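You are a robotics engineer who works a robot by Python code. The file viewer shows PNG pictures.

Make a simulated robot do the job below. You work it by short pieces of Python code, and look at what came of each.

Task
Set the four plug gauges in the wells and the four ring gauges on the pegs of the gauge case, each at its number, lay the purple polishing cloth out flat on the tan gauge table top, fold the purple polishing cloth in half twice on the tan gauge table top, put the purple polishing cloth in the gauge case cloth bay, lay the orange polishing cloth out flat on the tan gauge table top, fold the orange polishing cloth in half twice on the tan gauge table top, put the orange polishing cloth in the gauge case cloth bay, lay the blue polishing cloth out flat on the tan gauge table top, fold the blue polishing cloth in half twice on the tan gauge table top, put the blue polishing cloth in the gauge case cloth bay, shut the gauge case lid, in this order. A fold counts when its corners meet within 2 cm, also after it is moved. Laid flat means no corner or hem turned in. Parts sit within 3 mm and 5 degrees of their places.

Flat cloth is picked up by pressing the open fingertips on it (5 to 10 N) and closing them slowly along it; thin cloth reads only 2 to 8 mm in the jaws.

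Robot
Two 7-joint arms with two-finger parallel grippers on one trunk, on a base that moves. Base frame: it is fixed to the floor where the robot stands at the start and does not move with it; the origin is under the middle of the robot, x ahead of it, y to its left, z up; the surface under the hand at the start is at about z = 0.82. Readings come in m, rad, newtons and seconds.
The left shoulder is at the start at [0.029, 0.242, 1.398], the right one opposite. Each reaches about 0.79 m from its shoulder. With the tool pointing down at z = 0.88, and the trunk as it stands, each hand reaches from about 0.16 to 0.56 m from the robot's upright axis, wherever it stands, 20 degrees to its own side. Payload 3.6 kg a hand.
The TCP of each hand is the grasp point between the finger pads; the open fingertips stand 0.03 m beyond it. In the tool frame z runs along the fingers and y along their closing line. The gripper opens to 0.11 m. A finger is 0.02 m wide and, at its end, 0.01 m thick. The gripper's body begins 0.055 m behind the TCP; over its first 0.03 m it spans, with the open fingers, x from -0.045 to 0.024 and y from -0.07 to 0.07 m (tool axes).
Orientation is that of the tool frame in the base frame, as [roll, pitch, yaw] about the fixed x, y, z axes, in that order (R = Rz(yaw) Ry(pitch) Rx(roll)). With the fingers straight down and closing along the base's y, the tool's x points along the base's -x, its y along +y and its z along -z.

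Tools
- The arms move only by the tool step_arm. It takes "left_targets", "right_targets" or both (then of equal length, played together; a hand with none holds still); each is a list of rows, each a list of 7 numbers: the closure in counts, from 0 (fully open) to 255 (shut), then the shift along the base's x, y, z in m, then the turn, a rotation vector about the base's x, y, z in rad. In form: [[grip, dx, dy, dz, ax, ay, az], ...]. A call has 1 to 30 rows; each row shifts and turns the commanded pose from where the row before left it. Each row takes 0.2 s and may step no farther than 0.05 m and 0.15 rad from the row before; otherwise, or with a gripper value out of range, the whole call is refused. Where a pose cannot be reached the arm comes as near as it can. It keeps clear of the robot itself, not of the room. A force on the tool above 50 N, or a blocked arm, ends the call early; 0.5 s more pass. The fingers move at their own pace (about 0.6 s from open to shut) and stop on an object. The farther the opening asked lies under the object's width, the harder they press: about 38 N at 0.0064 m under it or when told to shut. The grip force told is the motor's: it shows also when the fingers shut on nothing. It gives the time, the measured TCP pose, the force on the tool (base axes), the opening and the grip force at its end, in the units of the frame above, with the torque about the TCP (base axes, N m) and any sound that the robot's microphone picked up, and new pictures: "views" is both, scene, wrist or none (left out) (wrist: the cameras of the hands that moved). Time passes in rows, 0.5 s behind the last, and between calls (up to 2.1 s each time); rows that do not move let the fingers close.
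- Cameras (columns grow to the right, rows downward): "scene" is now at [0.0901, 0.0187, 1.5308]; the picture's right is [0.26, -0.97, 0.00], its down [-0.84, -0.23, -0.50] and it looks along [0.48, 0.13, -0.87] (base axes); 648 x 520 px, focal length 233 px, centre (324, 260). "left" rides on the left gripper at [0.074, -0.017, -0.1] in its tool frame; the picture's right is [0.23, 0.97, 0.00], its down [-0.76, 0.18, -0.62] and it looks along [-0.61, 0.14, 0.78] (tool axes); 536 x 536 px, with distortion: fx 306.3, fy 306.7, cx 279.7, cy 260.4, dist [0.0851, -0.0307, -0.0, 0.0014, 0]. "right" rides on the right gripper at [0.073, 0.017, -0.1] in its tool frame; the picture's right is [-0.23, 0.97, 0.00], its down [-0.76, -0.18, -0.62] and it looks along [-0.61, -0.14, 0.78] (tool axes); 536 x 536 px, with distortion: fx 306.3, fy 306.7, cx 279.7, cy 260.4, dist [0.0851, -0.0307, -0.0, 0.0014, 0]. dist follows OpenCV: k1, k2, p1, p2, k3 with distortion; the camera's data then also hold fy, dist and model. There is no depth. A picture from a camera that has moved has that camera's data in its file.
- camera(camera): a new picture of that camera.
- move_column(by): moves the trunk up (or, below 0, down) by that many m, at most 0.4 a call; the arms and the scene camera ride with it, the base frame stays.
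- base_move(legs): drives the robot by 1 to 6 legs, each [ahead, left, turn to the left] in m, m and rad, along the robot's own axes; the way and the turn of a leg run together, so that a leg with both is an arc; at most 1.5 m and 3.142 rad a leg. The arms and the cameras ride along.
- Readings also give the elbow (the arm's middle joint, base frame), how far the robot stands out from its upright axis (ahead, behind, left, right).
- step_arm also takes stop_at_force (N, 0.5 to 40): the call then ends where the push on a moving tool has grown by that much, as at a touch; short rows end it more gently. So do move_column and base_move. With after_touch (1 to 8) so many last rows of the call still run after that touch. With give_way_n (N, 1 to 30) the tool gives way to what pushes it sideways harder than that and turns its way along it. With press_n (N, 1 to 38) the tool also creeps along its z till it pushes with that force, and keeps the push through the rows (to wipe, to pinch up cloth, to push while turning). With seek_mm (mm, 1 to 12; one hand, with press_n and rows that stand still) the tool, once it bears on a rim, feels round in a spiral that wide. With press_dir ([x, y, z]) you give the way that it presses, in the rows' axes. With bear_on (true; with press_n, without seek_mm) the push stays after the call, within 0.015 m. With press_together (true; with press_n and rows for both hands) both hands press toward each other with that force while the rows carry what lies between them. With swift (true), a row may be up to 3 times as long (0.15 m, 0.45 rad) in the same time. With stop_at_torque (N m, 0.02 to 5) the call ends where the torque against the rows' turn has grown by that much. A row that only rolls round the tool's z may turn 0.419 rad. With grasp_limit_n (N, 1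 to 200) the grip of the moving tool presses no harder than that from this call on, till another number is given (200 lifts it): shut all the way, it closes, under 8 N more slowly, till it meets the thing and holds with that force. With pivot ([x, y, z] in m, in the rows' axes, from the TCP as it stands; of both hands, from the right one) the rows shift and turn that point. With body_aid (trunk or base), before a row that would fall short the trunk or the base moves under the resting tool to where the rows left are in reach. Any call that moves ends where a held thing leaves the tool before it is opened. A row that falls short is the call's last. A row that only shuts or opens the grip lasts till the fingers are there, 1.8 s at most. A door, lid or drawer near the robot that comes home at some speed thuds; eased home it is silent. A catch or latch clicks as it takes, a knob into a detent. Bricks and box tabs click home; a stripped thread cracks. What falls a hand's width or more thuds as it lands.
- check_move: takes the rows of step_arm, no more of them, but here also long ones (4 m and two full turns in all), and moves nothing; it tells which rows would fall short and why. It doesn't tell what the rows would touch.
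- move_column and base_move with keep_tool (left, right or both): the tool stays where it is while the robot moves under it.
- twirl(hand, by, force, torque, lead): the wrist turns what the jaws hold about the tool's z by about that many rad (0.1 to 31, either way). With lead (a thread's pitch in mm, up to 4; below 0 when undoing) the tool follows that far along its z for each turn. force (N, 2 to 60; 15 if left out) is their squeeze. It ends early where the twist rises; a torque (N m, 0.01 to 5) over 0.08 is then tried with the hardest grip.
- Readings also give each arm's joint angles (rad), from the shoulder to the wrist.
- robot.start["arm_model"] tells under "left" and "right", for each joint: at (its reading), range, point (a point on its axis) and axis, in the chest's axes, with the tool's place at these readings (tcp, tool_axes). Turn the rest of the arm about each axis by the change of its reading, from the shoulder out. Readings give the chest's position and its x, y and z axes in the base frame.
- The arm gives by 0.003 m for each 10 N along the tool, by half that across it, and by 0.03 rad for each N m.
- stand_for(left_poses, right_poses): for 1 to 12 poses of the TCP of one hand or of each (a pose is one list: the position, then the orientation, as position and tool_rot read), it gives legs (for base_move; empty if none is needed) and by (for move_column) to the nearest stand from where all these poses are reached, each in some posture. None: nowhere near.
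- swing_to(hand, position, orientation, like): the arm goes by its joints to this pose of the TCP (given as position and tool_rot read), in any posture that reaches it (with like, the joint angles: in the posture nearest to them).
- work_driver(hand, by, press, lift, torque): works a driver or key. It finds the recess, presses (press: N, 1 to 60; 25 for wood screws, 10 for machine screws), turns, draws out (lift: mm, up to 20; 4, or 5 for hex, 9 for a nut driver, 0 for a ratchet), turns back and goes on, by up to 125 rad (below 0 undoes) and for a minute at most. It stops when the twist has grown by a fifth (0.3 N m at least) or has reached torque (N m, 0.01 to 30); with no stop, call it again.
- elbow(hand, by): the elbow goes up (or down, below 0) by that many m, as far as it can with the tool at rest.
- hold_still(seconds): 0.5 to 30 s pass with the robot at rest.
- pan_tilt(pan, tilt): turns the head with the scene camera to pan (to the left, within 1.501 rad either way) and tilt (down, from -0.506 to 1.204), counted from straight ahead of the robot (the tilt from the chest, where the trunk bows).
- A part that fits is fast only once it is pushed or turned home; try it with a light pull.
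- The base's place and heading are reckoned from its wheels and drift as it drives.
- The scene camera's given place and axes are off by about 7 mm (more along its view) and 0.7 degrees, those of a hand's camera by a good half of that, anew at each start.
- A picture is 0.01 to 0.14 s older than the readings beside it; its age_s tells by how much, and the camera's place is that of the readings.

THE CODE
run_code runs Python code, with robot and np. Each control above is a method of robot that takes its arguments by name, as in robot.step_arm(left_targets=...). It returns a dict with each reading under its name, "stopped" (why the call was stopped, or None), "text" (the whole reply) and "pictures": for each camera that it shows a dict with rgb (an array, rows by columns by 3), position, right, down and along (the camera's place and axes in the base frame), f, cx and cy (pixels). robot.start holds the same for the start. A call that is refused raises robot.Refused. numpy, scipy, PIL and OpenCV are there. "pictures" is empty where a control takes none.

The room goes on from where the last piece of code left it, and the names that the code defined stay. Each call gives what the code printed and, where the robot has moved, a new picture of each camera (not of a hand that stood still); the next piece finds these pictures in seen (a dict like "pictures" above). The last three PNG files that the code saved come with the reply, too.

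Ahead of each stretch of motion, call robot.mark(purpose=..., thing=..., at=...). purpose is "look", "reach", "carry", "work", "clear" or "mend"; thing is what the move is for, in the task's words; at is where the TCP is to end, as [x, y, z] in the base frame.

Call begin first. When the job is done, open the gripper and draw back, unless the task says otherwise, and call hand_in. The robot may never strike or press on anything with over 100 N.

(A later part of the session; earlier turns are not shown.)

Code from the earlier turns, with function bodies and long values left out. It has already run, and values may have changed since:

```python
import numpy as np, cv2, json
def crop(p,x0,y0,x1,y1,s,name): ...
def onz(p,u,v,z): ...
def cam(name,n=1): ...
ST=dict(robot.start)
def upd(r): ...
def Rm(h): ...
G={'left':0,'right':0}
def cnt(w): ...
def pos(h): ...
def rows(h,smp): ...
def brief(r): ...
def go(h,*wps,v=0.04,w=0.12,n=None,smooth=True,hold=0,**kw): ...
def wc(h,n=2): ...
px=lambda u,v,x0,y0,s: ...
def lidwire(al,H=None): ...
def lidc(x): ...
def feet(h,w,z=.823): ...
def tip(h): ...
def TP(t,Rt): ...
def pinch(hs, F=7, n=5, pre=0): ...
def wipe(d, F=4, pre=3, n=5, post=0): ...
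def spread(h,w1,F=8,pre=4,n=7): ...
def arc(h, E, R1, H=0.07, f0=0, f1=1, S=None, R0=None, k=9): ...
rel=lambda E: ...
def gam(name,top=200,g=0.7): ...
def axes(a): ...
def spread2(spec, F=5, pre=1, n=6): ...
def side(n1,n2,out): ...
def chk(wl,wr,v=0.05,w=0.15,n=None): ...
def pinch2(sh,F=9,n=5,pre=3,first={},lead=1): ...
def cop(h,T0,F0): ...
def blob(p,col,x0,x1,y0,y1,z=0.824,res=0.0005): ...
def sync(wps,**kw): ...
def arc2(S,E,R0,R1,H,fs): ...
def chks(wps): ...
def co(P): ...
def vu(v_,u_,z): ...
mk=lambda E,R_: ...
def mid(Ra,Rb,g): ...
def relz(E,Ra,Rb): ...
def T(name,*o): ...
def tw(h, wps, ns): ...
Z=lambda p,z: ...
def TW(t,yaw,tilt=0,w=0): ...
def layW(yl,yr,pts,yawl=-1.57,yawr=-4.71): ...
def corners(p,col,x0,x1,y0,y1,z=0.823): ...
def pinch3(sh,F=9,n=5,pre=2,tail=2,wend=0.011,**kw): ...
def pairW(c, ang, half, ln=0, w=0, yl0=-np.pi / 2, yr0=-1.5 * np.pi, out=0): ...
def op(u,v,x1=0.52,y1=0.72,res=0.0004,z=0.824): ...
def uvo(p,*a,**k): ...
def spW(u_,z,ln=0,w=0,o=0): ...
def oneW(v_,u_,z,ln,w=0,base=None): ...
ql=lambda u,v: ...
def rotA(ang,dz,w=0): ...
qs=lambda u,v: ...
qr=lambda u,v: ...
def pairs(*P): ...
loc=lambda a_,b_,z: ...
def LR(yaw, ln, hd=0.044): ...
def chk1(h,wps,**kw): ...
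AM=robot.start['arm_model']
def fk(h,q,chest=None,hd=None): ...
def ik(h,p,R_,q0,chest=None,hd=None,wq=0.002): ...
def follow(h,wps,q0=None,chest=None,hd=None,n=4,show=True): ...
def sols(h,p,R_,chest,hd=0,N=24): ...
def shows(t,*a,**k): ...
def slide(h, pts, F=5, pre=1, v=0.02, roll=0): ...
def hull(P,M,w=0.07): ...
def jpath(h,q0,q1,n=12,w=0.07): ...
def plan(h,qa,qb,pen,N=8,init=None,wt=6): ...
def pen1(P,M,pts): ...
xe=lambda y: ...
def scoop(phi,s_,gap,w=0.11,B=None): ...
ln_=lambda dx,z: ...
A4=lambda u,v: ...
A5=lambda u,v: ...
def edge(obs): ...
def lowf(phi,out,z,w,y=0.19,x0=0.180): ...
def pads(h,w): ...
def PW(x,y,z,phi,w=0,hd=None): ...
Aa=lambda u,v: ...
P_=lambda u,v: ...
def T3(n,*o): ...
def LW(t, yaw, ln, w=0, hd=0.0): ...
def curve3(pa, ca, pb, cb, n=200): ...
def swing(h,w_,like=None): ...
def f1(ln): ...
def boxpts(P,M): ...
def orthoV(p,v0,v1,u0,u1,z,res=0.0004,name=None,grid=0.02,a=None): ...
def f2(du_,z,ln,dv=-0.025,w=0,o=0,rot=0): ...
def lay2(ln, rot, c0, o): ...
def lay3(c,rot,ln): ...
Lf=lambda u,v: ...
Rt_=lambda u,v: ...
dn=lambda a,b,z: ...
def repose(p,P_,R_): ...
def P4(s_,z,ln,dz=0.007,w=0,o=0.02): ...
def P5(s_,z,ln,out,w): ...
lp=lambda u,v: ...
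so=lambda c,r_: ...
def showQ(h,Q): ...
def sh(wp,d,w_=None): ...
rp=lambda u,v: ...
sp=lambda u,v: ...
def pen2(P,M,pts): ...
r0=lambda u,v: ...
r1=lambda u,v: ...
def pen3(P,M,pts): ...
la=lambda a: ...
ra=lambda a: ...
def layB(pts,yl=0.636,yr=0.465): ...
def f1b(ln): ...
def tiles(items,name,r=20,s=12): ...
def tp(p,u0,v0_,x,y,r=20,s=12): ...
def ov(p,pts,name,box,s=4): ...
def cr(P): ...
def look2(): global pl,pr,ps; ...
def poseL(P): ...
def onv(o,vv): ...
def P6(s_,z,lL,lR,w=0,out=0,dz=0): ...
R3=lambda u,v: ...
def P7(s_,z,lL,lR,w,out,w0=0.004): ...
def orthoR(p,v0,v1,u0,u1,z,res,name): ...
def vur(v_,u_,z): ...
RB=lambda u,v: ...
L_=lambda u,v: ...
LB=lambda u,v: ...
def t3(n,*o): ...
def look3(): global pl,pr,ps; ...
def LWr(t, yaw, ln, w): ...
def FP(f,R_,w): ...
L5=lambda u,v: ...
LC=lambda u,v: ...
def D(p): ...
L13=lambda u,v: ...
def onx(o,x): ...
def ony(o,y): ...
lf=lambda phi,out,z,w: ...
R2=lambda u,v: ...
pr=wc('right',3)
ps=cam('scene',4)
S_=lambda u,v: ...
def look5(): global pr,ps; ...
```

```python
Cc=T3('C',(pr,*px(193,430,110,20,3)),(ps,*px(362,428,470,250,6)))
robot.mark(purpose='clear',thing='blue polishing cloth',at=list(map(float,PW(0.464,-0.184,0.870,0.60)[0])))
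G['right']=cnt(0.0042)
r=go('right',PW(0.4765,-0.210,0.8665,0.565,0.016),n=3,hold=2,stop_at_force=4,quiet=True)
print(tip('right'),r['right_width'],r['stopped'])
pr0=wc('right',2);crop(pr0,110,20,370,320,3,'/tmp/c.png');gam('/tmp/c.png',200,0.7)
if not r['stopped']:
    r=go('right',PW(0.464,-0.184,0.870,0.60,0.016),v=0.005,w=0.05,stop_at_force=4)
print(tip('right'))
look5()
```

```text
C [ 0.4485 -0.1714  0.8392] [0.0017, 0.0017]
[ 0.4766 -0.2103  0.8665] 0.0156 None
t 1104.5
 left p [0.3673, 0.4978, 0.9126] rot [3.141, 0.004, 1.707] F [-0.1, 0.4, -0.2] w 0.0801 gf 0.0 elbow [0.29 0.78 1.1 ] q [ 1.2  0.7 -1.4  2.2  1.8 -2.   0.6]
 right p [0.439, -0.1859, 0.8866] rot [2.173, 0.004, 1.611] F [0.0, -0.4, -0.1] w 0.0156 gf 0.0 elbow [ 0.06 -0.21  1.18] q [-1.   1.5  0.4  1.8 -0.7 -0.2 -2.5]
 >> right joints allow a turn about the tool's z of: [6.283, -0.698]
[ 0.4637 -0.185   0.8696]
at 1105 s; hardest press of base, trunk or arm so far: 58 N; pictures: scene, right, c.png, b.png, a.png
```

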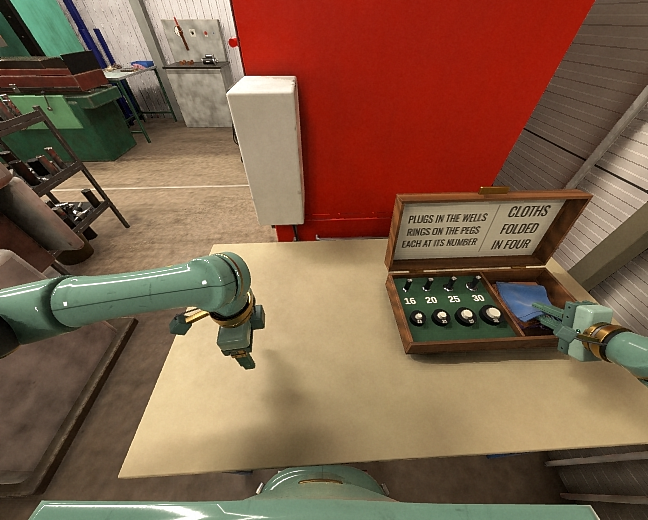

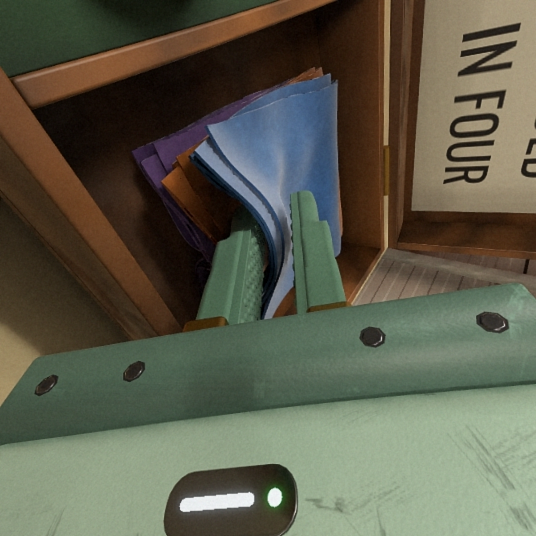

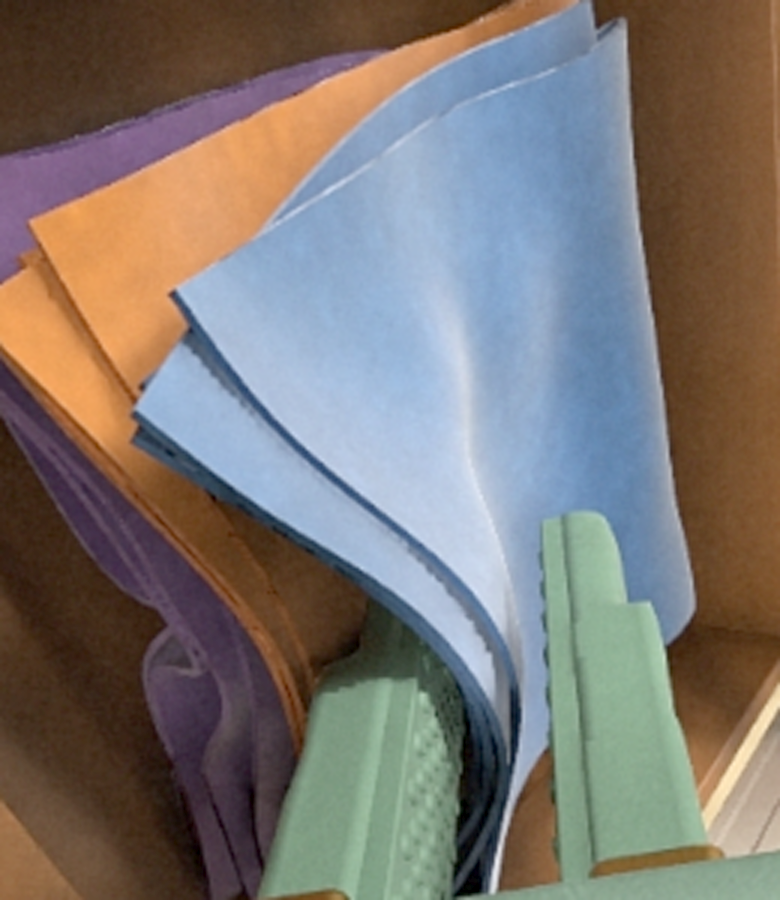

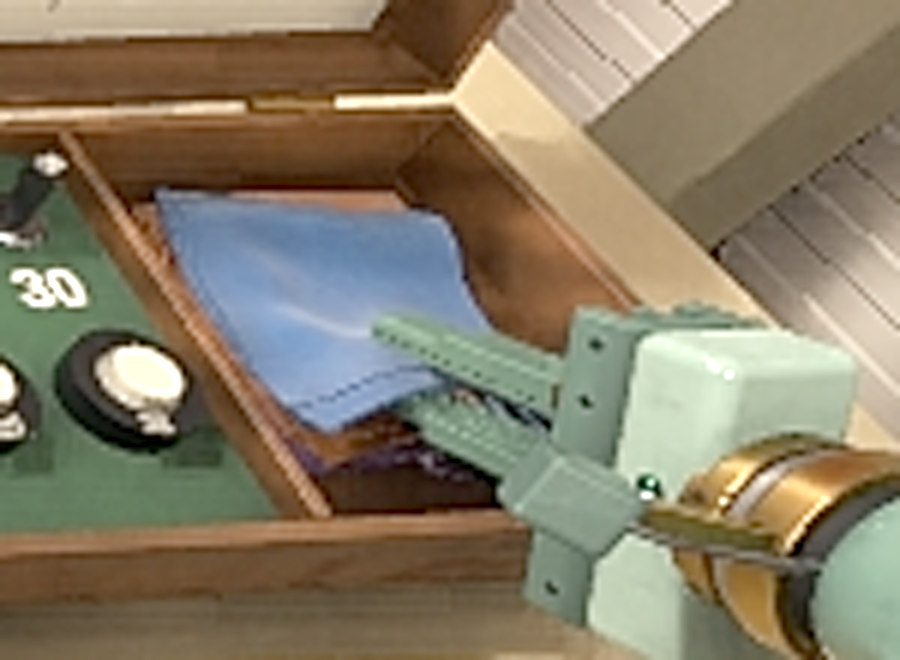

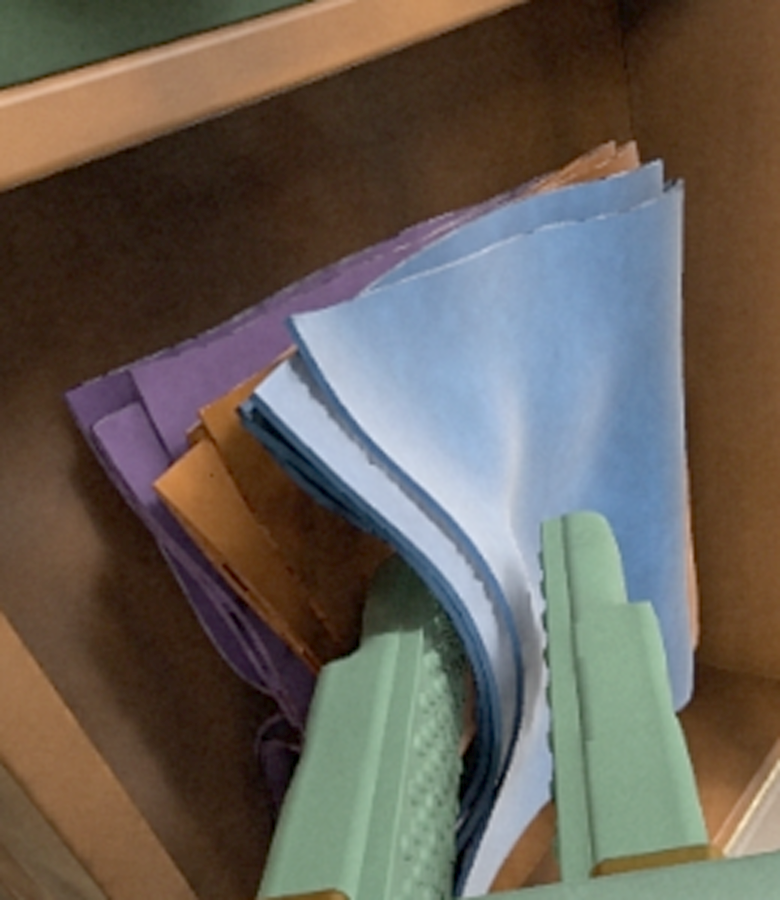

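```python
def PL(x,y,z,phi,w):
    # pose with the lower pad's tip edge at x,y,z
    return PW(x+w/2*np.sin(phi),y,z+w/2*np.cos(phi),phi,w)
wps=[PL(0.453,-0.185,0.8635,0.78,0.020),PL(0.443,-0.185,0.8645,0.92,0.024),PL(0.428,-0.185,0.867,0.95,0.024),PL(0.421,-0.185,0.895,0.9,0.024)]
follow('right',wps)
s_=tw('right',wps,[2,2,2,2]);print(chks({'right':s_}))
print(AM['right']['range'])
```

```text
[-0.44  1.78 -0.28  1.78 -0.45 -0.17 -2.44] 0.0001 elbow [ 0.11 -0.2   1.24]
    [-0.55  1.99 -0.28  1.78 -0.64 -0.12 -2.08] 0.0 elbow [ 0.16 -0.18  1.29]
    [-0.49  2.02 -0.36  1.81 -0.71 -0.12 -1.99] 0.0 elbow [ 0.16 -0.18  1.3 ]
    [-0.28  2.03 -0.53  1.89 -0.79 -0.14 -1.93] 0.0 elbow [ 0.13 -0.18  1.32]
right hand would fall short: row 2, 3, 4, 5, 6, 7, 8 (row 2: joint 1, 7 at its end (1 is at the shoulder); short by 0.003 m and 0.087 rad; another pos
[[-1.15192, 2.96706], [-0.40143, 2.56563], [-2.56563, 2.56563], [0.03491, 2.51327], [-2.86234, 2.86234], [-2.86234, 2.86234], [-3.00197, 3.00197]]
at 1105 s; hardest press of base, trunk or arm so far: 58 N; pictures: scene
```

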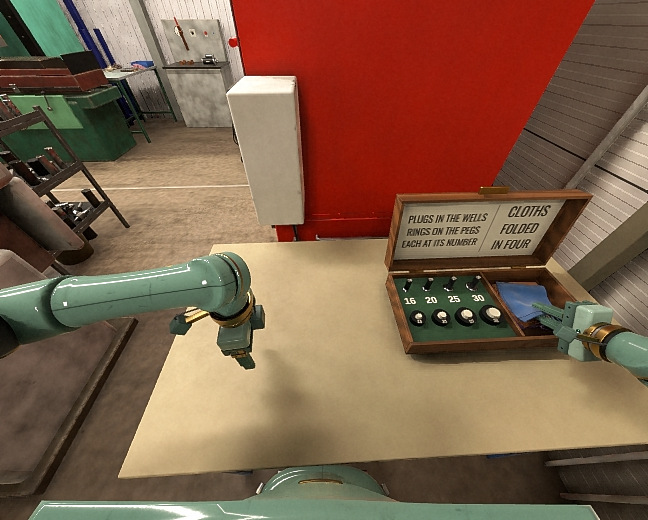

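```python
def tst(wps,ns):
    s_=tw('right',wps,ns);t=robot.check_move(right_targets=rows('right',[(np.array(p,float),R_,cnt(w_)) for p,R_,w_ in s_]))['text'];return t[:400]
print(tst(wps,[6,6,4,4]))
for ph in (0.65,0.7,0.75,0.8):
    w2=[PL(0.448,-0.185,0.8645,ph,0.020),PL(0.428,-0.185,0.868,ph,0.02),PL(0.421,-0.185,0.895,ph,0.02)]
    print(ph,tst(w2,[4,3,3]))
```

```text
right hand would fall short: row 14, 16, 18, 20 (row 14: joint 1, 7 at its end (1 is at the shoulder); short by 0.005 m and 0.017 rad; another posture of the arm reaches the last pose; with body_aid the robot looks for a place from which the rows are in reach)
0.65 right hand would fall short: row 5, 7, 8, 9, 10 (row 5: joint 1, 7 at its end (1 is at the shoulder); short by 0.008 m and 0.0 rad; another posture of the arm reaches the last pose; with body_aid the robot looks for a place from which the rows are in reach)
0.7 right hand would fall short: row 6, 8, 9, 10 (row 6: joint 1, 7 at its end (1 is at the shoulder); short by 0.008 m and 0.0 rad; another posture of the arm reaches the last pose; with body_aid the robot looks for a place from which the rows are in reach)
0.75 right hand would fall short: row 6, 8, 9, 10 (row 6: joint 1, 7 at its end (1 is at the shoulder); short by 0.008 m and 0.0 rad; another posture of the arm reaches the last pose; with body_aid the robot looks for a place from which the rows are in reach)
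0.8 right hand would fall short: row 6, 8, 9, 10 (row 6: joint 1, 7 at its end (1 is at the shoulder); short by 0.008 m and 0.0 rad; another posture of the arm reaches the last pose; with body_aid the robot looks for a place from which the rows are in reach)
at 1105 s; hardest press of base, trunk or arm so far: 58 N; pictures: scene
```

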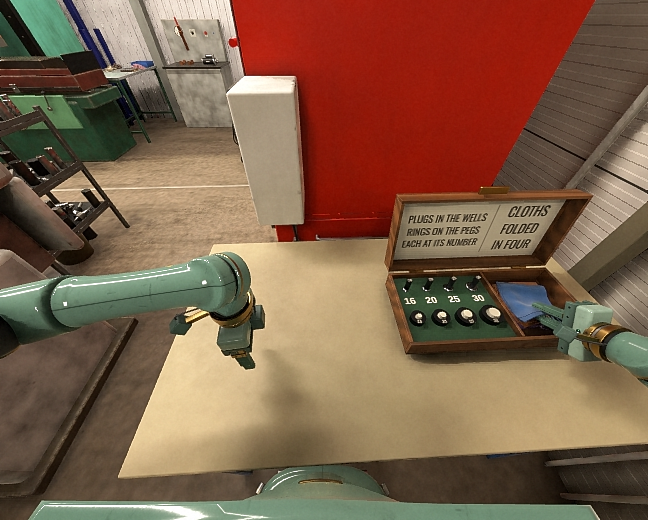

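```python
def PL(x,y,z,phi,w,hd=0.038):
    return PW(x+w/2*np.sin(phi)*np.cos(hd),y+w/2*np.sin(phi)*np.sin(hd),z+w/2*np.cos(phi),phi,w,hd)
for hd_ in (-0.35,-0.2,-0.1,0.15):
  for ph in (0.75,0.92):
    w2=[PL(0.453,-0.185,0.8635,(ph+.6)/2+.02,0.020,(hd_+.038)/2),PL(0.443,-0.185,0.8645,ph,0.024,hd_),PL(0.428,-0.185,0.868,ph,0.024,hd_),PL(0.421,-0.185,0.895,ph,0.024,hd_)]
    print(hd_,ph,tst(w2,[3,3,3,3])[:130])
    follow('right',w2[1::2])
```

```text
-0.35 0.75 right hand would fall short: row 10, 11, 12 (row 10: joint 1, 7 at its end (1 is at the shoulder); short by 0.007 m and 0.0 rad; a
    [-0.85  1.53  0.34  1.95  0.41 -0.74 -2.95] 0.001 elbow [ 0.07 -0.21  1.19]
    [-1.12  1.42  0.67  2.08  0.42 -0.86 -2.97] 0.0213 elbow [ 0.04 -0.21  1.18]
-0.35 0.92 right hand would fall short: row 2, 3, 4, 5, 7, 9, 10, 11, 12 (row 2: joint 1, 7 at its end (1 is at the shoulder); short by 0.003
    [-0.66  2.11 -0.21  1.9   0.22 -0.49 -2.3 ] 0.0 elbow [ 0.19 -0.17  1.3 ]
    [-0.46  2.18 -0.41  2.01  0.13 -0.48 -2.19] 0.0 elbow [ 0.18 -0.16  1.34]
-0.2 0.75 right hand would fall short: row 5, 7, 9, 10, 11, 12 (row 5: joint 1, 7 at its end (1 is at the shoulder); short by 0.005 m and 0.
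    [-1.12  1.53  0.57  1.91  0.22 -0.55 -2.97] 0.0155 elbow [ 0.07 -0.21  1.19]
    [-1.12  1.4   0.62  2.03  0.19 -0.67 -2.97] 0.0438 elbow [ 0.03 -0.21  1.18]
-0.2 0.92 right hand would fall short: row 2, 3, 4, 5, 6, 8, 10, 11, 12 (row 2: joint 1, 7 at its end (1 is at the shoulder); short by 0.003
    [-0.62  2.08 -0.25  1.86 -0.03 -0.35 -2.28] 0.0 elbow [ 0.18 -0.17  1.3 ]
    [-0.42  2.15 -0.46  1.97 -0.16 -0.35 -2.13] 0.0 elbow [ 0.17 -0.16  1.33]
-0.1 0.75 right hand would fall short: row 8, 10, 11, 12 (row 8: joint 1, 7 at its end (1 is at the shoulder); short by 0.006 m and 0.0 rad;
    [-1.12  1.52  0.55  1.86  0.06 -0.4  -2.97] 0.0241 elbow [ 0.07 -0.21  1.19]
    [-1.12  1.38  0.6   1.96 -0.01 -0.45 -2.97] 0.0544 elbow [ 0.03 -0.21  1.17]
-0.1 0.92 right hand would fall short: row 2, 3, 8, 10, 11, 12 (row 2: joint 1, 7 at its end (1 is at the shoulder); short by 0.002 m and 0.
    [-0.59  2.04 -0.27  1.83 -0.21 -0.26 -2.28] 0.0 elbow [ 0.17 -0.18  1.29]
    [-0.38  2.12 -0.49  1.94 -0.37 -0.27 -2.08] 0.0 elbow [ 0.16 -0.17  1.33]
0.15 0.75 right hand would fall short: row 3, 8, 10, 11, 12 (row 3: joint 1, 7 at its end (1 is at the shoulder); short by 0.003 m and 0.035
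    [-0.64  1.28  0.36  1.75 -1.82  0.45 -1.9 ] 0.0 elbow [ 0.02 -0.2   1.13]
    [-0.61  1.05  0.59  1.86 -2.    0.79 -2.05] 0.0 elbow [-0.02 -0.17  1.09]
0.15 0.92 right hand would fall short: row 2, 3, 8, 10, 11, 12 (row 2: joint 1, 7 at its end (1 is at the shoulder); short by 0.002 m and 0.
    [-0.62  1.43  0.31  1.73 -1.87  0.59 -1.78] 0.0 elbow [ 0.06 -0.21  1.17]
    [-0.59  1.19  0.55  1.84 -2.07  0.95 -1.96] 0.0 elbow [ 0.01 -0.19  1.12]
at 1105 s; hardest press of base, trunk or arm so far: 58 N; pictures: scene
```

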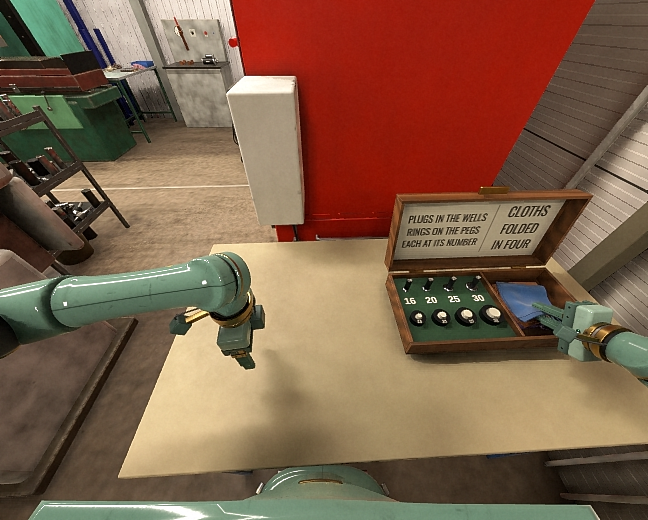

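```python
for hd_ in (0.038,0.1,0.2,-0.05):
  for ph in (0.95,1.05):
    for ns in ([5,5,4,4],[7,7,6,6]):
        w2=[PL(0.454,-0.185,0.8635,0.8,0.020,(hd_+.038)/2),PL(0.445,-0.185,0.8645,0.95,0.024,hd_),PL(0.430,-0.185,0.868,ph,0.024,hd_),PL(0.428,-0.185,0.895,ph,0.024,hd_)]
        print(hd_,ph,ns,tst(w2,ns)[:150])
```

```text
0.038 0.95 [5, 5, 4, 4] right hand would fall short: row 13, 15, 16, 17, 18 (row 13: joint 1, 7 at its end (1 is at the shoulder); short by 0.005 m and 0.0 rad; another postu
0.038 0.95 [7, 7, 6, 6] every row is in reach
0.038 1.05 [5, 5, 4, 4] right hand would fall short: row 11, 12, 13, 14, 15, 16, 17, 18 (row 11: joint 1, 7 at its end (1 is at the shoulder); short by 0.003 m and 0.017 rad;
0.038 1.05 [7, 7, 6, 6] every row is in reach
0.1 0.95 [5, 5, 4, 4] right hand would fall short: row 13, 15, 16, 17, 18 (row 13: joint 1, 7 at its end (1 is at the shoulder); short by 0.005 m and 0.0 rad; another postu
0.1 0.95 [7, 7, 6, 6] every row is in reach
0.1 1.05 [5, 5, 4, 4] right hand would fall short: row 11, 12, 13, 14, 15, 16, 17, 18 (row 11: joint 1, 7 at its end (1 is at the shoulder); short by 0.003 m and 0.017 rad;
0.1 1.05 [7, 7, 6, 6] every row is in reach
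0.2 0.95 [5, 5, 4, 4] right hand would fall short: row 13, 15, 16, 17, 18 (row 13: joint 1, 7 at its end (1 is at the shoulder); short by 0.005 m and 0.0 rad; another postu
0.2 0.95 [7, 7, 6, 6] every row is in reach
0.2 1.05 [5, 5, 4, 4] right hand would fall short: row 11, 12, 13, 14, 15, 16, 17, 18 (row 11: joint 1, 7 at its end (1 is at the shoulder); short by 0.003 m and 0.017 rad;
0.2 1.05 [7, 7, 6, 6] every row is in reach
-0.05 0.95 [5, 5, 4, 4] right hand would fall short: row 13, 15, 16, 17, 18 (row 13: joint 1, 7 at its end (1 is at the shoulder); short by 0.005 m and 0.0 rad; another postu
-0.05 0.95 [7, 7, 6, 6] every row is in reach
-0.05 1.05 [5, 5, 4, 4] right hand would fall short: row 11, 12, 13, 14, 15, 16, 17, 18 (row 11: joint 1, 7 at its end (1 is at the shoulder); short by 0.003 m and 0.017 rad;
-0.05 1.05 [7, 7, 6, 6] every row is in reach
at 1105 s; hardest press of base, trunk or arm so far: 58 N; pictures: scene
```

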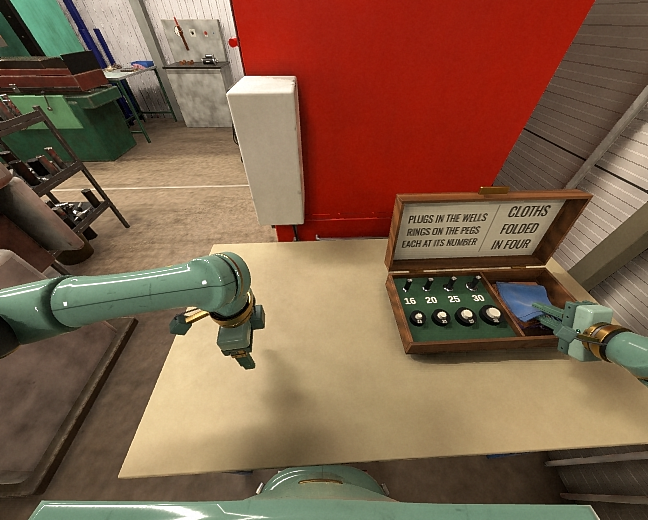

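```python
w2=[PL(0.454,-0.185,0.8635,0.8,0.020),PL(0.445,-0.185,0.8645,0.95,0.024)]
robot.mark(purpose='clear',thing='blue polishing cloth',at=list(map(float,w2[-1][0])))
r=sync({'right':tw('right',w2,[7,7])},stop_at_force=4)
print(tip('right'))
look5()
```

```text
t 1108.3
 left p [0.3673, 0.4979, 0.9123] rot [3.141, 0.004, 1.707] F [-0.5, 0.1, -0.3] w 0.0801 gf 0.1 elbow [0.29 0.78 1.11] q [ 1.2  0.7 -1.4  2.2  1.8 -1.9  0.6]
 right p [0.443, -0.1852, 0.8787] rot [2.295, 0.005, 1.609] F [-0.5, -0.1, -0.6] w 0.0244 gf 0.0 elbow [ 0.09 -0.21  1.2 ] q [-0.7  1.6  0.1  1.7 -0.1 -0.2 -3. ]
 >> right joints allow a turn about the tool's z of: [6.109, -2.094]
[ 0.4655 -0.1844  0.8588]
at 1109 s; hardest press of base, trunk or arm so far: 58 N; pictures: scene, right, b.png, a.png
```

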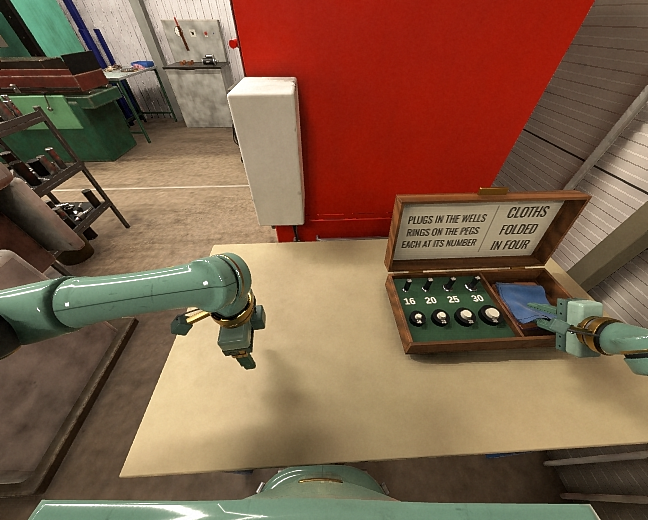

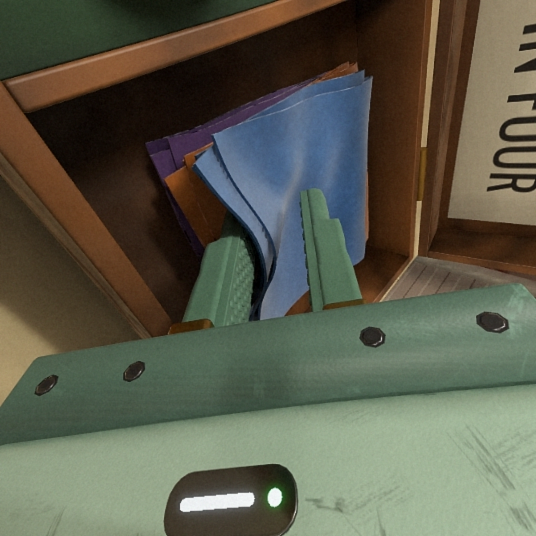

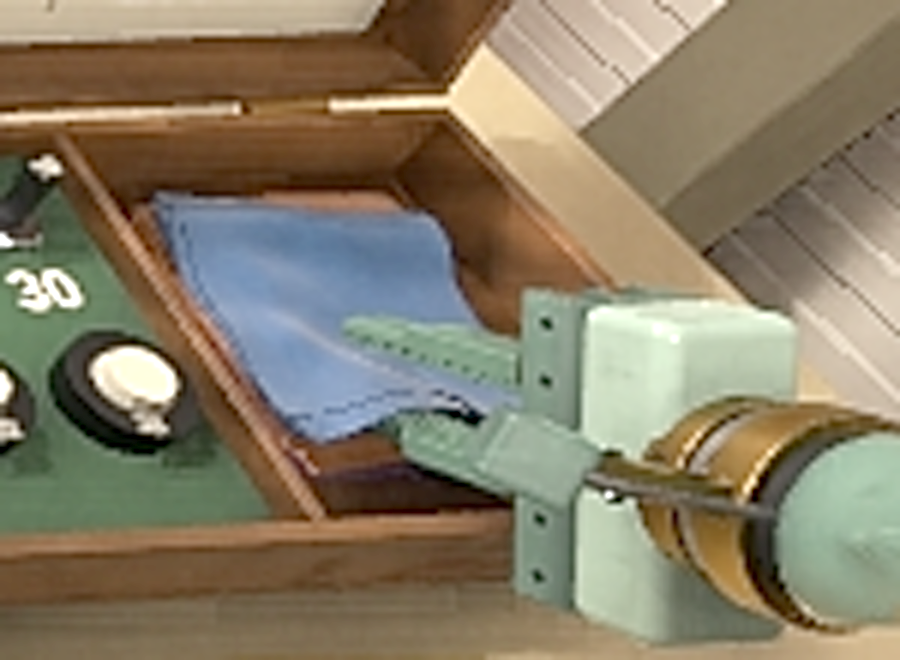

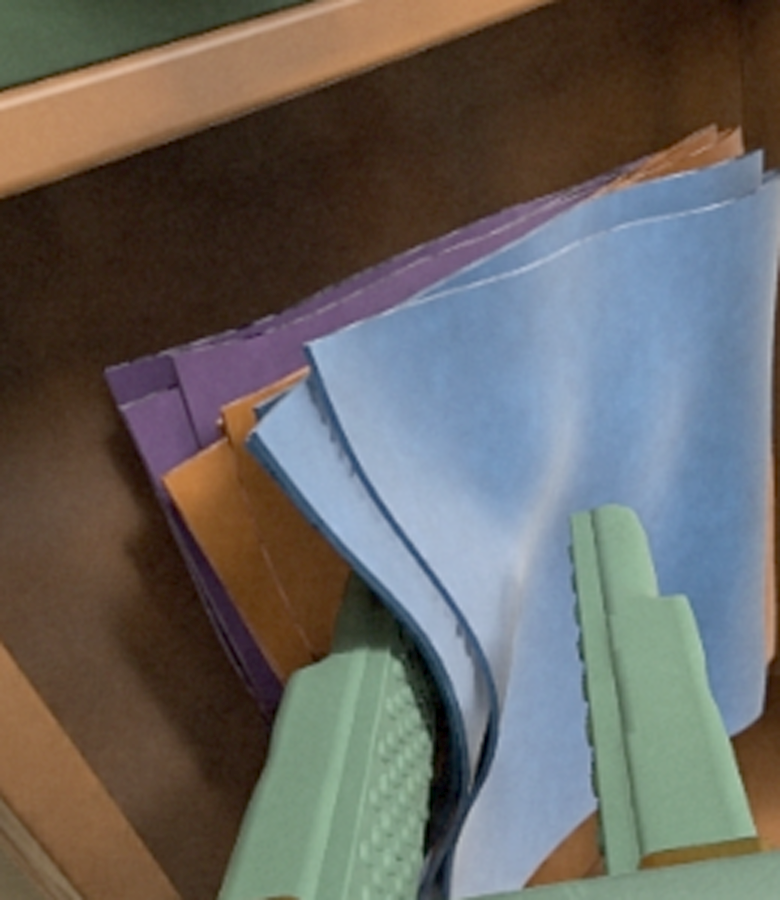

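```python
print(r['text'])
print(robot.check_move(right_targets=[[G['right'],0,0,0,0,0,0]])['text'])
q=np.array(ST['right_joint angles']);P0,R0,pts=fk('right',q);print(P0,pos('right'))
def selfm(h,q,steps=25,ds=0.12):
    P0,R0,_=fk(h,q)
    def res(q):
        P,M,_=fk(h,q);return np.r_[P-P0,0.2*(M*R0.inv()).as_rotvec()]
    out={}
    for sg in(1,-1):
        qq=q.copy();prev=None;L=[]
        for k in range(steps):
            J=np.stack([(res(qq+1e-5*np.eye(7)[i])-res(qq))/1e-5 for i in range(7)],1)
            n=np.linalg.svd(J)[2][-1]
            if prev is None: n=n*sg*np.sign(n[6])
            elif n@prev<0:n=-n
            prev=n;qq=qq+ds*n
            for _ in range(5):
                J=np.stack([(res(qq+1e-5*np.eye(7)[i])-res(qq))/1e-5 for i in range(7)],1);qq=qq-np.linalg.pinv(J)@res(qq)
            L.append((qq.copy(),fk(h,qq)[2][3]))
        out[sg]=L
    return out
o=selfm('right',q)
for sg in o:
    print(sg)
    for qq,e in o[sg][1::2]: print(qq.round(2),e.round(3))
```

```text
t: 1108.3
left_position: [0.3673, 0.4979, 0.9123]
left_tool_rot: [3.141, 0.004, 1.707]
left_ft_force: [-0.5, 0.1, -0.3]
left_torque: [0.01, -0.07, 0.0]
left_width: 0.0801
left_finger_force: 0.1
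left_joint angles: [1.227, 0.745, -1.44, 2.161, 1.815, -1.946, 0.592]
left_elbow: [0.2892, 0.7782, 1.106]
right_position: [0.443, -0.1852, 0.8787]
right_tool_rot: [2.295, 0.005, 1.609]
right_ft_force: [-0.5, -0.1, -0.6]
right_torque: [0.06, -0.12, 0.06]
right_width: 0.0244
right_finger_force: 0.0
right_joint angles: [-0.686, 1.597, 0.07, 1.733, -0.082, -0.157, -2.99]
right_elbow: [0.087, -0.2068, 1.2]
right joints allow a turn about the tool's z of: [6.109, -2.094]
trunk travel left (down, up): [-0.327, 0.436]
robot x, y, heading: [-0.0026, 0.3444, -0.007]
stands out: [0.48, 0.3, 0.5, 0.61]
chest position: [0.0432, 0.3466, 1.2163]
chest axes: [[0.9924, -0.0056, -0.1227], [0.0056, 1.0, 0.0], [0.1227, -0.0007, 0.9924]]
head pan, tilt: [0.0, 0.801]
hardest press of base, trunk or arm so far: 58 N
stops so far: 4, the hardest at 73 N
every row is in reach
[ 0.4427 -0.1856  0.8795] [ 0.443  -0.1852  0.8787]
1
[-0.66  1.62  0.02  1.73 -0.23 -0.16 -2.82] [ 0.091 -0.207  1.205]
[-0.66  1.65 -0.01  1.73 -0.38 -0.17 -2.64] [ 0.096 -0.207  1.21 ]
[-0.66  1.68 -0.03  1.73 -0.53 -0.19 -2.45] [ 0.102 -0.206  1.216]
[-0.67  1.71 -0.05  1.73 -0.67 -0.22 -2.26] [ 0.11  -0.205  1.223]
[-0.69  1.76 -0.08  1.73 -0.79 -0.26 -2.07] [ 0.121 -0.203  1.232]
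[-0.72  1.83 -0.11  1.73 -0.89 -0.33 -1.88] [ 0.136 -0.198  1.243]
[-0.76  1.92 -0.16  1.73 -0.94 -0.43 -1.7 ] [ 0.157 -0.191  1.256]
[-0.81  2.02 -0.21  1.73 -0.95 -0.54 -1.53] [ 0.182 -0.18   1.269]
[-0.87  2.13 -0.27  1.73 -0.91 -0.67 -1.38] [ 0.209 -0.164  1.278]
[-0.92  2.24 -0.33  1.73 -0.86 -0.8  -1.25] [ 0.236 -0.146  1.284]
[-0.99  2.35 -0.39  1.73 -0.79 -0.93 -1.12] [ 0.262 -0.126  1.285]
[-1.05  2.46 -0.45  1.73 -0.72 -1.06 -0.99] [ 0.286 -0.103  1.281]
-1
[-0.79  1.58  0.19  1.73  0.02 -0.16 -3.11] [ 0.084 -0.208  1.197]
[-0.95  1.58  0.35  1.73  0.06 -0.16 -3.15] [ 0.083 -0.208  1.196]
[-1.12  1.58  0.52  1.73  0.07 -0.16 -3.17] [ 0.083 -0.208  1.195]
[-1.28  1.57  0.69  1.73  0.08 -0.16 -3.18] [ 0.082 -0.208  1.195]
[-1.45  1.57  0.86  1.73  0.09 -0.16 -3.18] [ 0.082 -0.208  1.195]
[-1.62  1.57  1.03  1.73  0.09 -0.16 -3.19] [ 0.082 -0.208  1.195]
[-1.79  1.57  1.2   1.73  0.09 -0.16 -3.19] [ 0.082 -0.208  1.195]
[-1.96  1.57  1.37  1.73  0.1  -0.16 -3.19] [ 0.082 -0.208  1.195]
[-2.13  1.57  1.54  1.73  0.1  -0.16 -3.2 ] [ 0.082 -0.208  1.195]
[-2.3   1.57  1.71  1.73  0.1  -0.16 -3.2 ] [ 0.082 -0.208  1.194]
[-2.47  1.57  1.88  1.73  0.1  -0.16 -3.2 ] [ 0.082 -0.208  1.194]
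[-2.64  1.57  2.05  1.73  0.11 -0.16 -3.2 ] [ 0.082 -0.208  1.194]
at 1109 s; hardest press of base, trunk or arm so far: 58 N; pictures: scene
```

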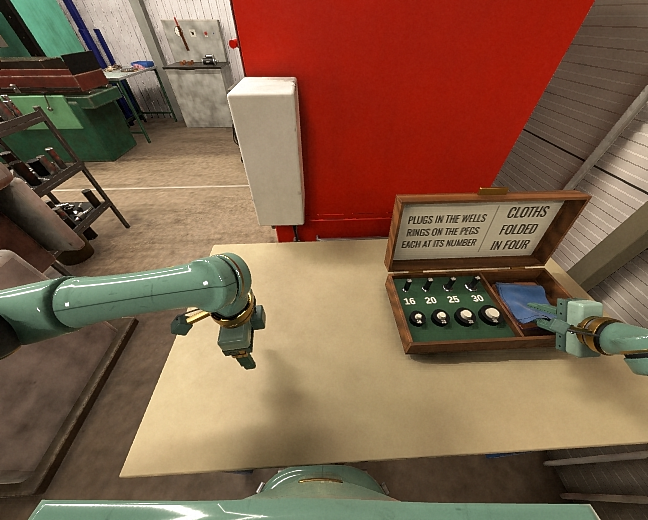

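```python
robot.mark(purpose='mend',thing='blue polishing cloth',at=list(map(float,pos('right'))))
r=upd(robot.elbow(hand='right',by=0.06));brief(r);print(tip('right'),ST['right_joint angles'])
look5()
w2=[PL(0.453,-0.185,0.859,0.85,0.024),PL(0.443,-0.185,0.862,0.95,0.024),PL(0.428,-0.185,0.867,1.0,0.024)]
print(tst(w2,[3,3,3]));follow('right',w2)
```

```text
t 1110.3
 left p [0.3669, 0.4978, 0.9127] rot [3.141, 0.004, 1.707] F [-0.4, 0.1, -0.1] w 0.0801 gf 0.0 elbow [0.29 0.78 1.11] q [ 1.2  0.7 -1.4  2.2  1.8 -1.9  0.6]
 right p [0.4426, -0.1856, 0.8791] rot [2.292, 0.0, 1.604] F [0.2, -0.4, 0.4] w 0.0244 gf 0.0 elbow [ 0.16 -0.19  1.26] q [-0.8  1.9 -0.2  1.7 -0.9 -0.4 -1.7]
[ 0.4651 -0.1849  0.8593] [-0.773, 1.932, -0.161, 1.731, -0.944, -0.447, -1.663]
every row is in reach
    [-0.66  1.96 -0.2   1.74 -0.83 -0.22 -1.86] 0.0 elbow [ 0.16 -0.19  1.27]
    [-0.63  2.03 -0.24  1.75 -0.79 -0.12 -1.89] 0.0 elbow [ 0.17 -0.18  1.29]
    [-0.56  2.07 -0.32  1.79 -0.78 -0.08 -1.89] 0.0 elbow [ 0.17 -0.18  1.31]
at 1110 s; hardest press of base, trunk or arm so far: 58 N; pictures: scene, b.png, a.png
```

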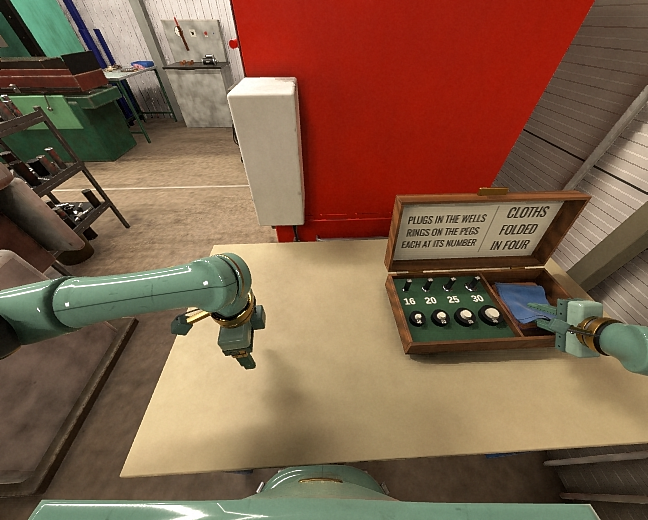

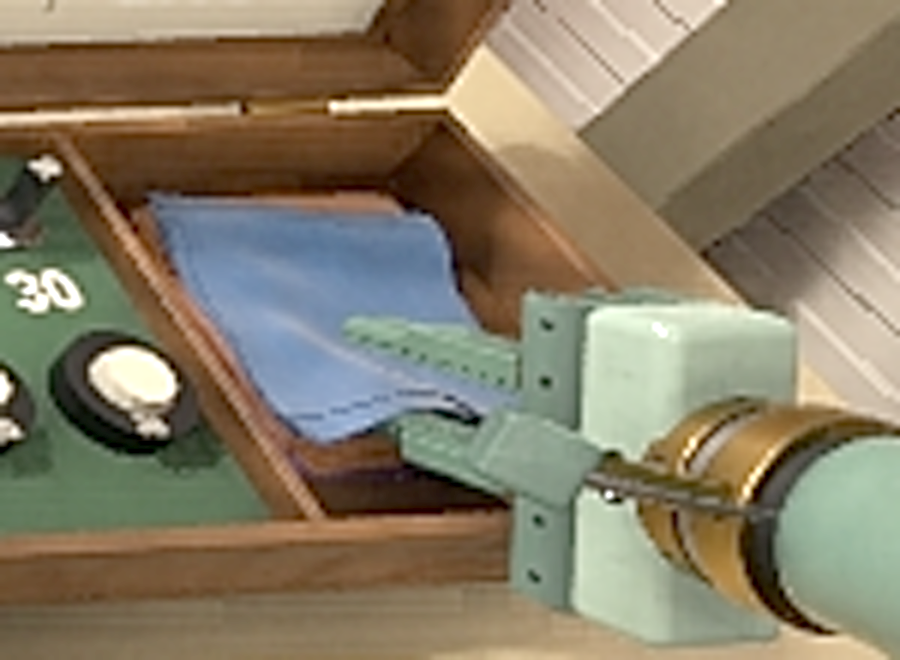

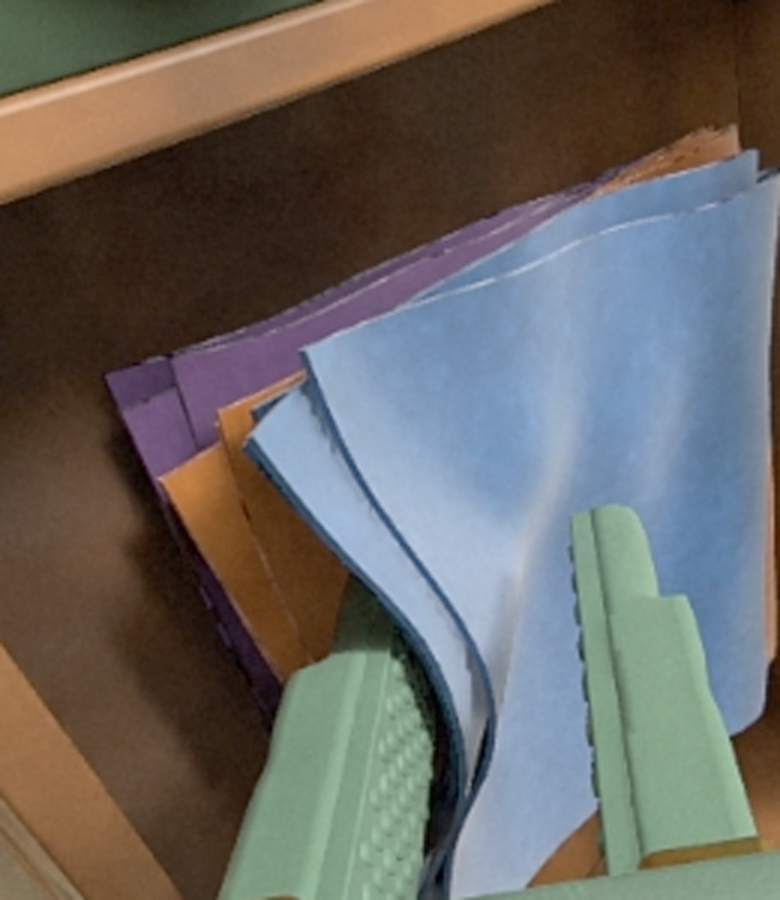

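```python
w2=[PL(0.454,-0.185,0.858,0.85,0.024),PL(0.441,-0.185,0.862,1.0,0.024)]
robot.mark(purpose='clear',thing='blue polishing cloth',at=list(map(float,w2[-1][0])))
r=sync({'right':tw('right',w2,[4,4])},stop_at_force=4)
print(tip('right'))
look5()
```

```text
t 1112.3
 left p [0.3672, 0.4979, 0.9126] rot [3.141, 0.004, 1.707] F [-0.5, -0.2, -0.2] w 0.0801 gf 0.0 elbow [0.29 0.78 1.11] q [ 1.2  0.7 -1.4  2.2  1.8 -1.9  0.6]
 right p [0.4356, -0.1854, 0.8931] rot [2.572, -0.003, 1.611] F [-0.2, -0.2, 0.0] w 0.0244 gf 0.1 elbow [ 0.18 -0.17  1.3 ] q [-0.6  2.1 -0.2  1.7 -1.  -0.1 -1.6]
 >> right joints allow a turn about the tool's z of: [6.283, -2.094]
[ 0.4518 -0.1847  0.8678]
at 1112 s; hardest press of base, trunk or arm so far: 58 N; pictures: scene, right, b.png, a.png
```

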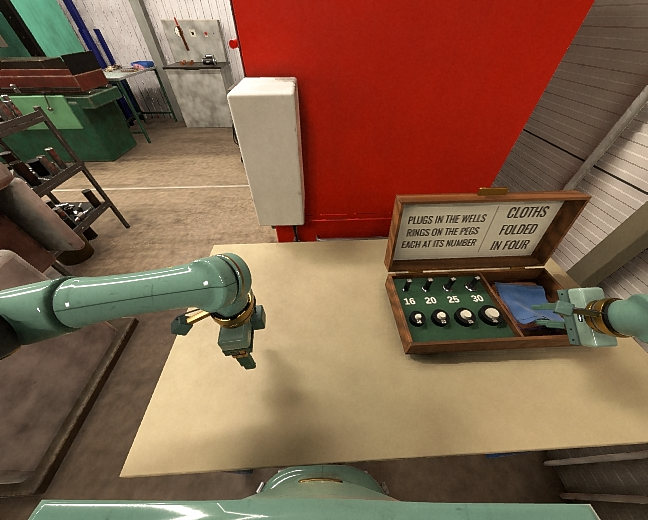

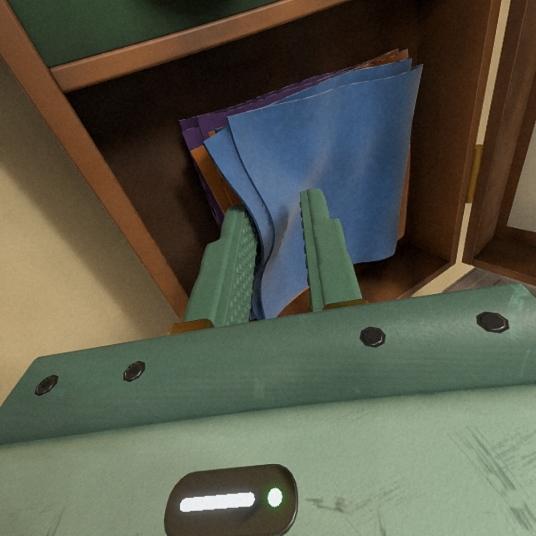

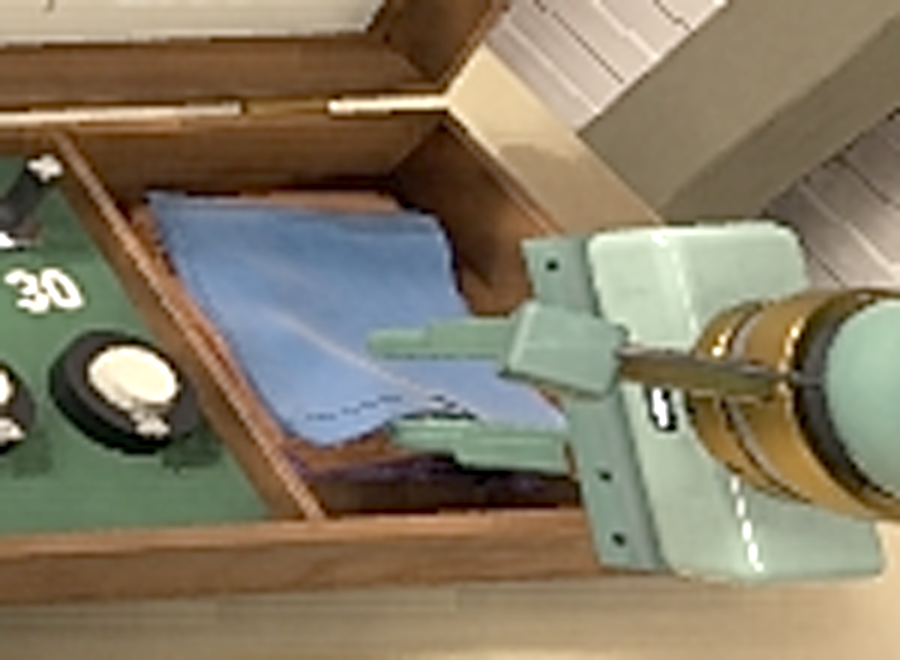

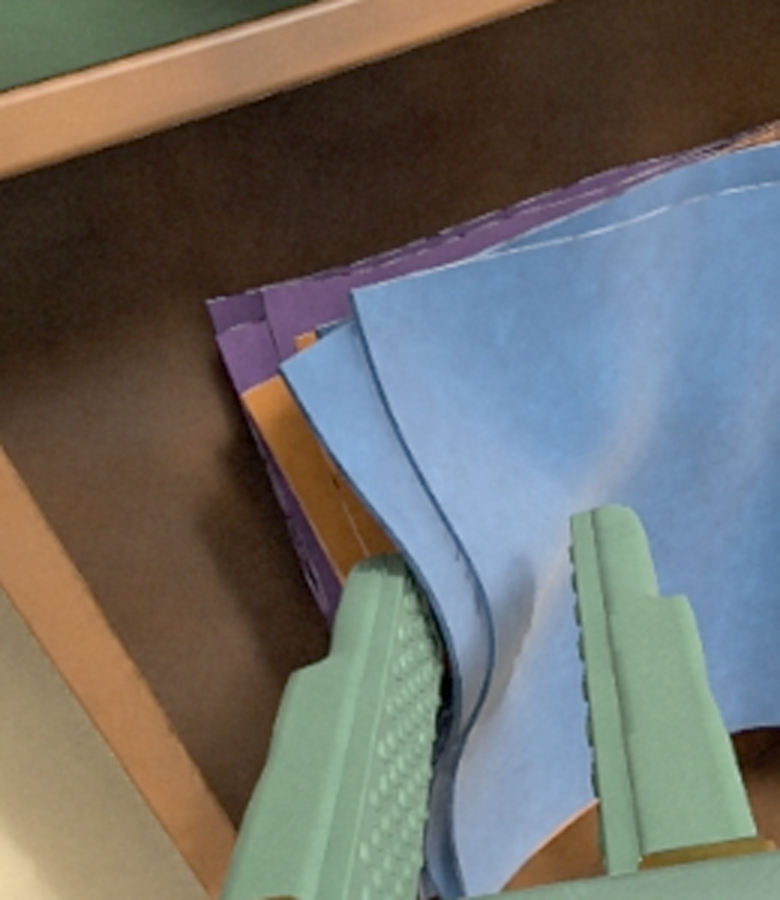

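```python
w2=[PL(0.425,-0.185,0.866,1.1,0.024)]
robot.mark(purpose='clear',thing='blue polishing cloth',at=list(map(float,w2[-1][0])))
r=sync({'right':tw('right',w2,[4])},stop_at_force=4)
print(tip('right'))
def look6():
    global pr,ps
    pr=wc('right',4);ps=cam('scene',4)
    crop(ps,470,250,620,360,6,'/tmp/b.png');gam('/tmp/b.png',200,0.7)
    crop(pr,170,20,470,340,3,'/tmp/a.png');gam('/tmp/a.png',200,0.7)
look6();prA=pr
```

```text
t 1113.6
 left p [0.3673, 0.4978, 0.9126] rot [3.141, 0.004, 1.707] F [-0.6, 0.2, -0.1] w 0.0801 gf 0.1 elbow [0.29 0.78 1.11] q [ 1.2  0.7 -1.4  2.2  1.8 -1.9  0.6]
 right p [0.422, -0.1845, 0.8983] rot [2.67, 0.0, 1.611] F [-0.2, -0.7, 0.0] w 0.0244 gf 0.1 elbow [ 0.18 -0.17  1.31] q [-0.6  2.1 -0.3  1.8 -1.   0.  -1.6]
 >> right joints allow a turn about the tool's z of: [6.283, -3.142]
[ 0.4356 -0.184   0.8716]
at 1114 s; hardest press of base, trunk or arm so far: 58 N; pictures: scene, right, b.png, a.png
```

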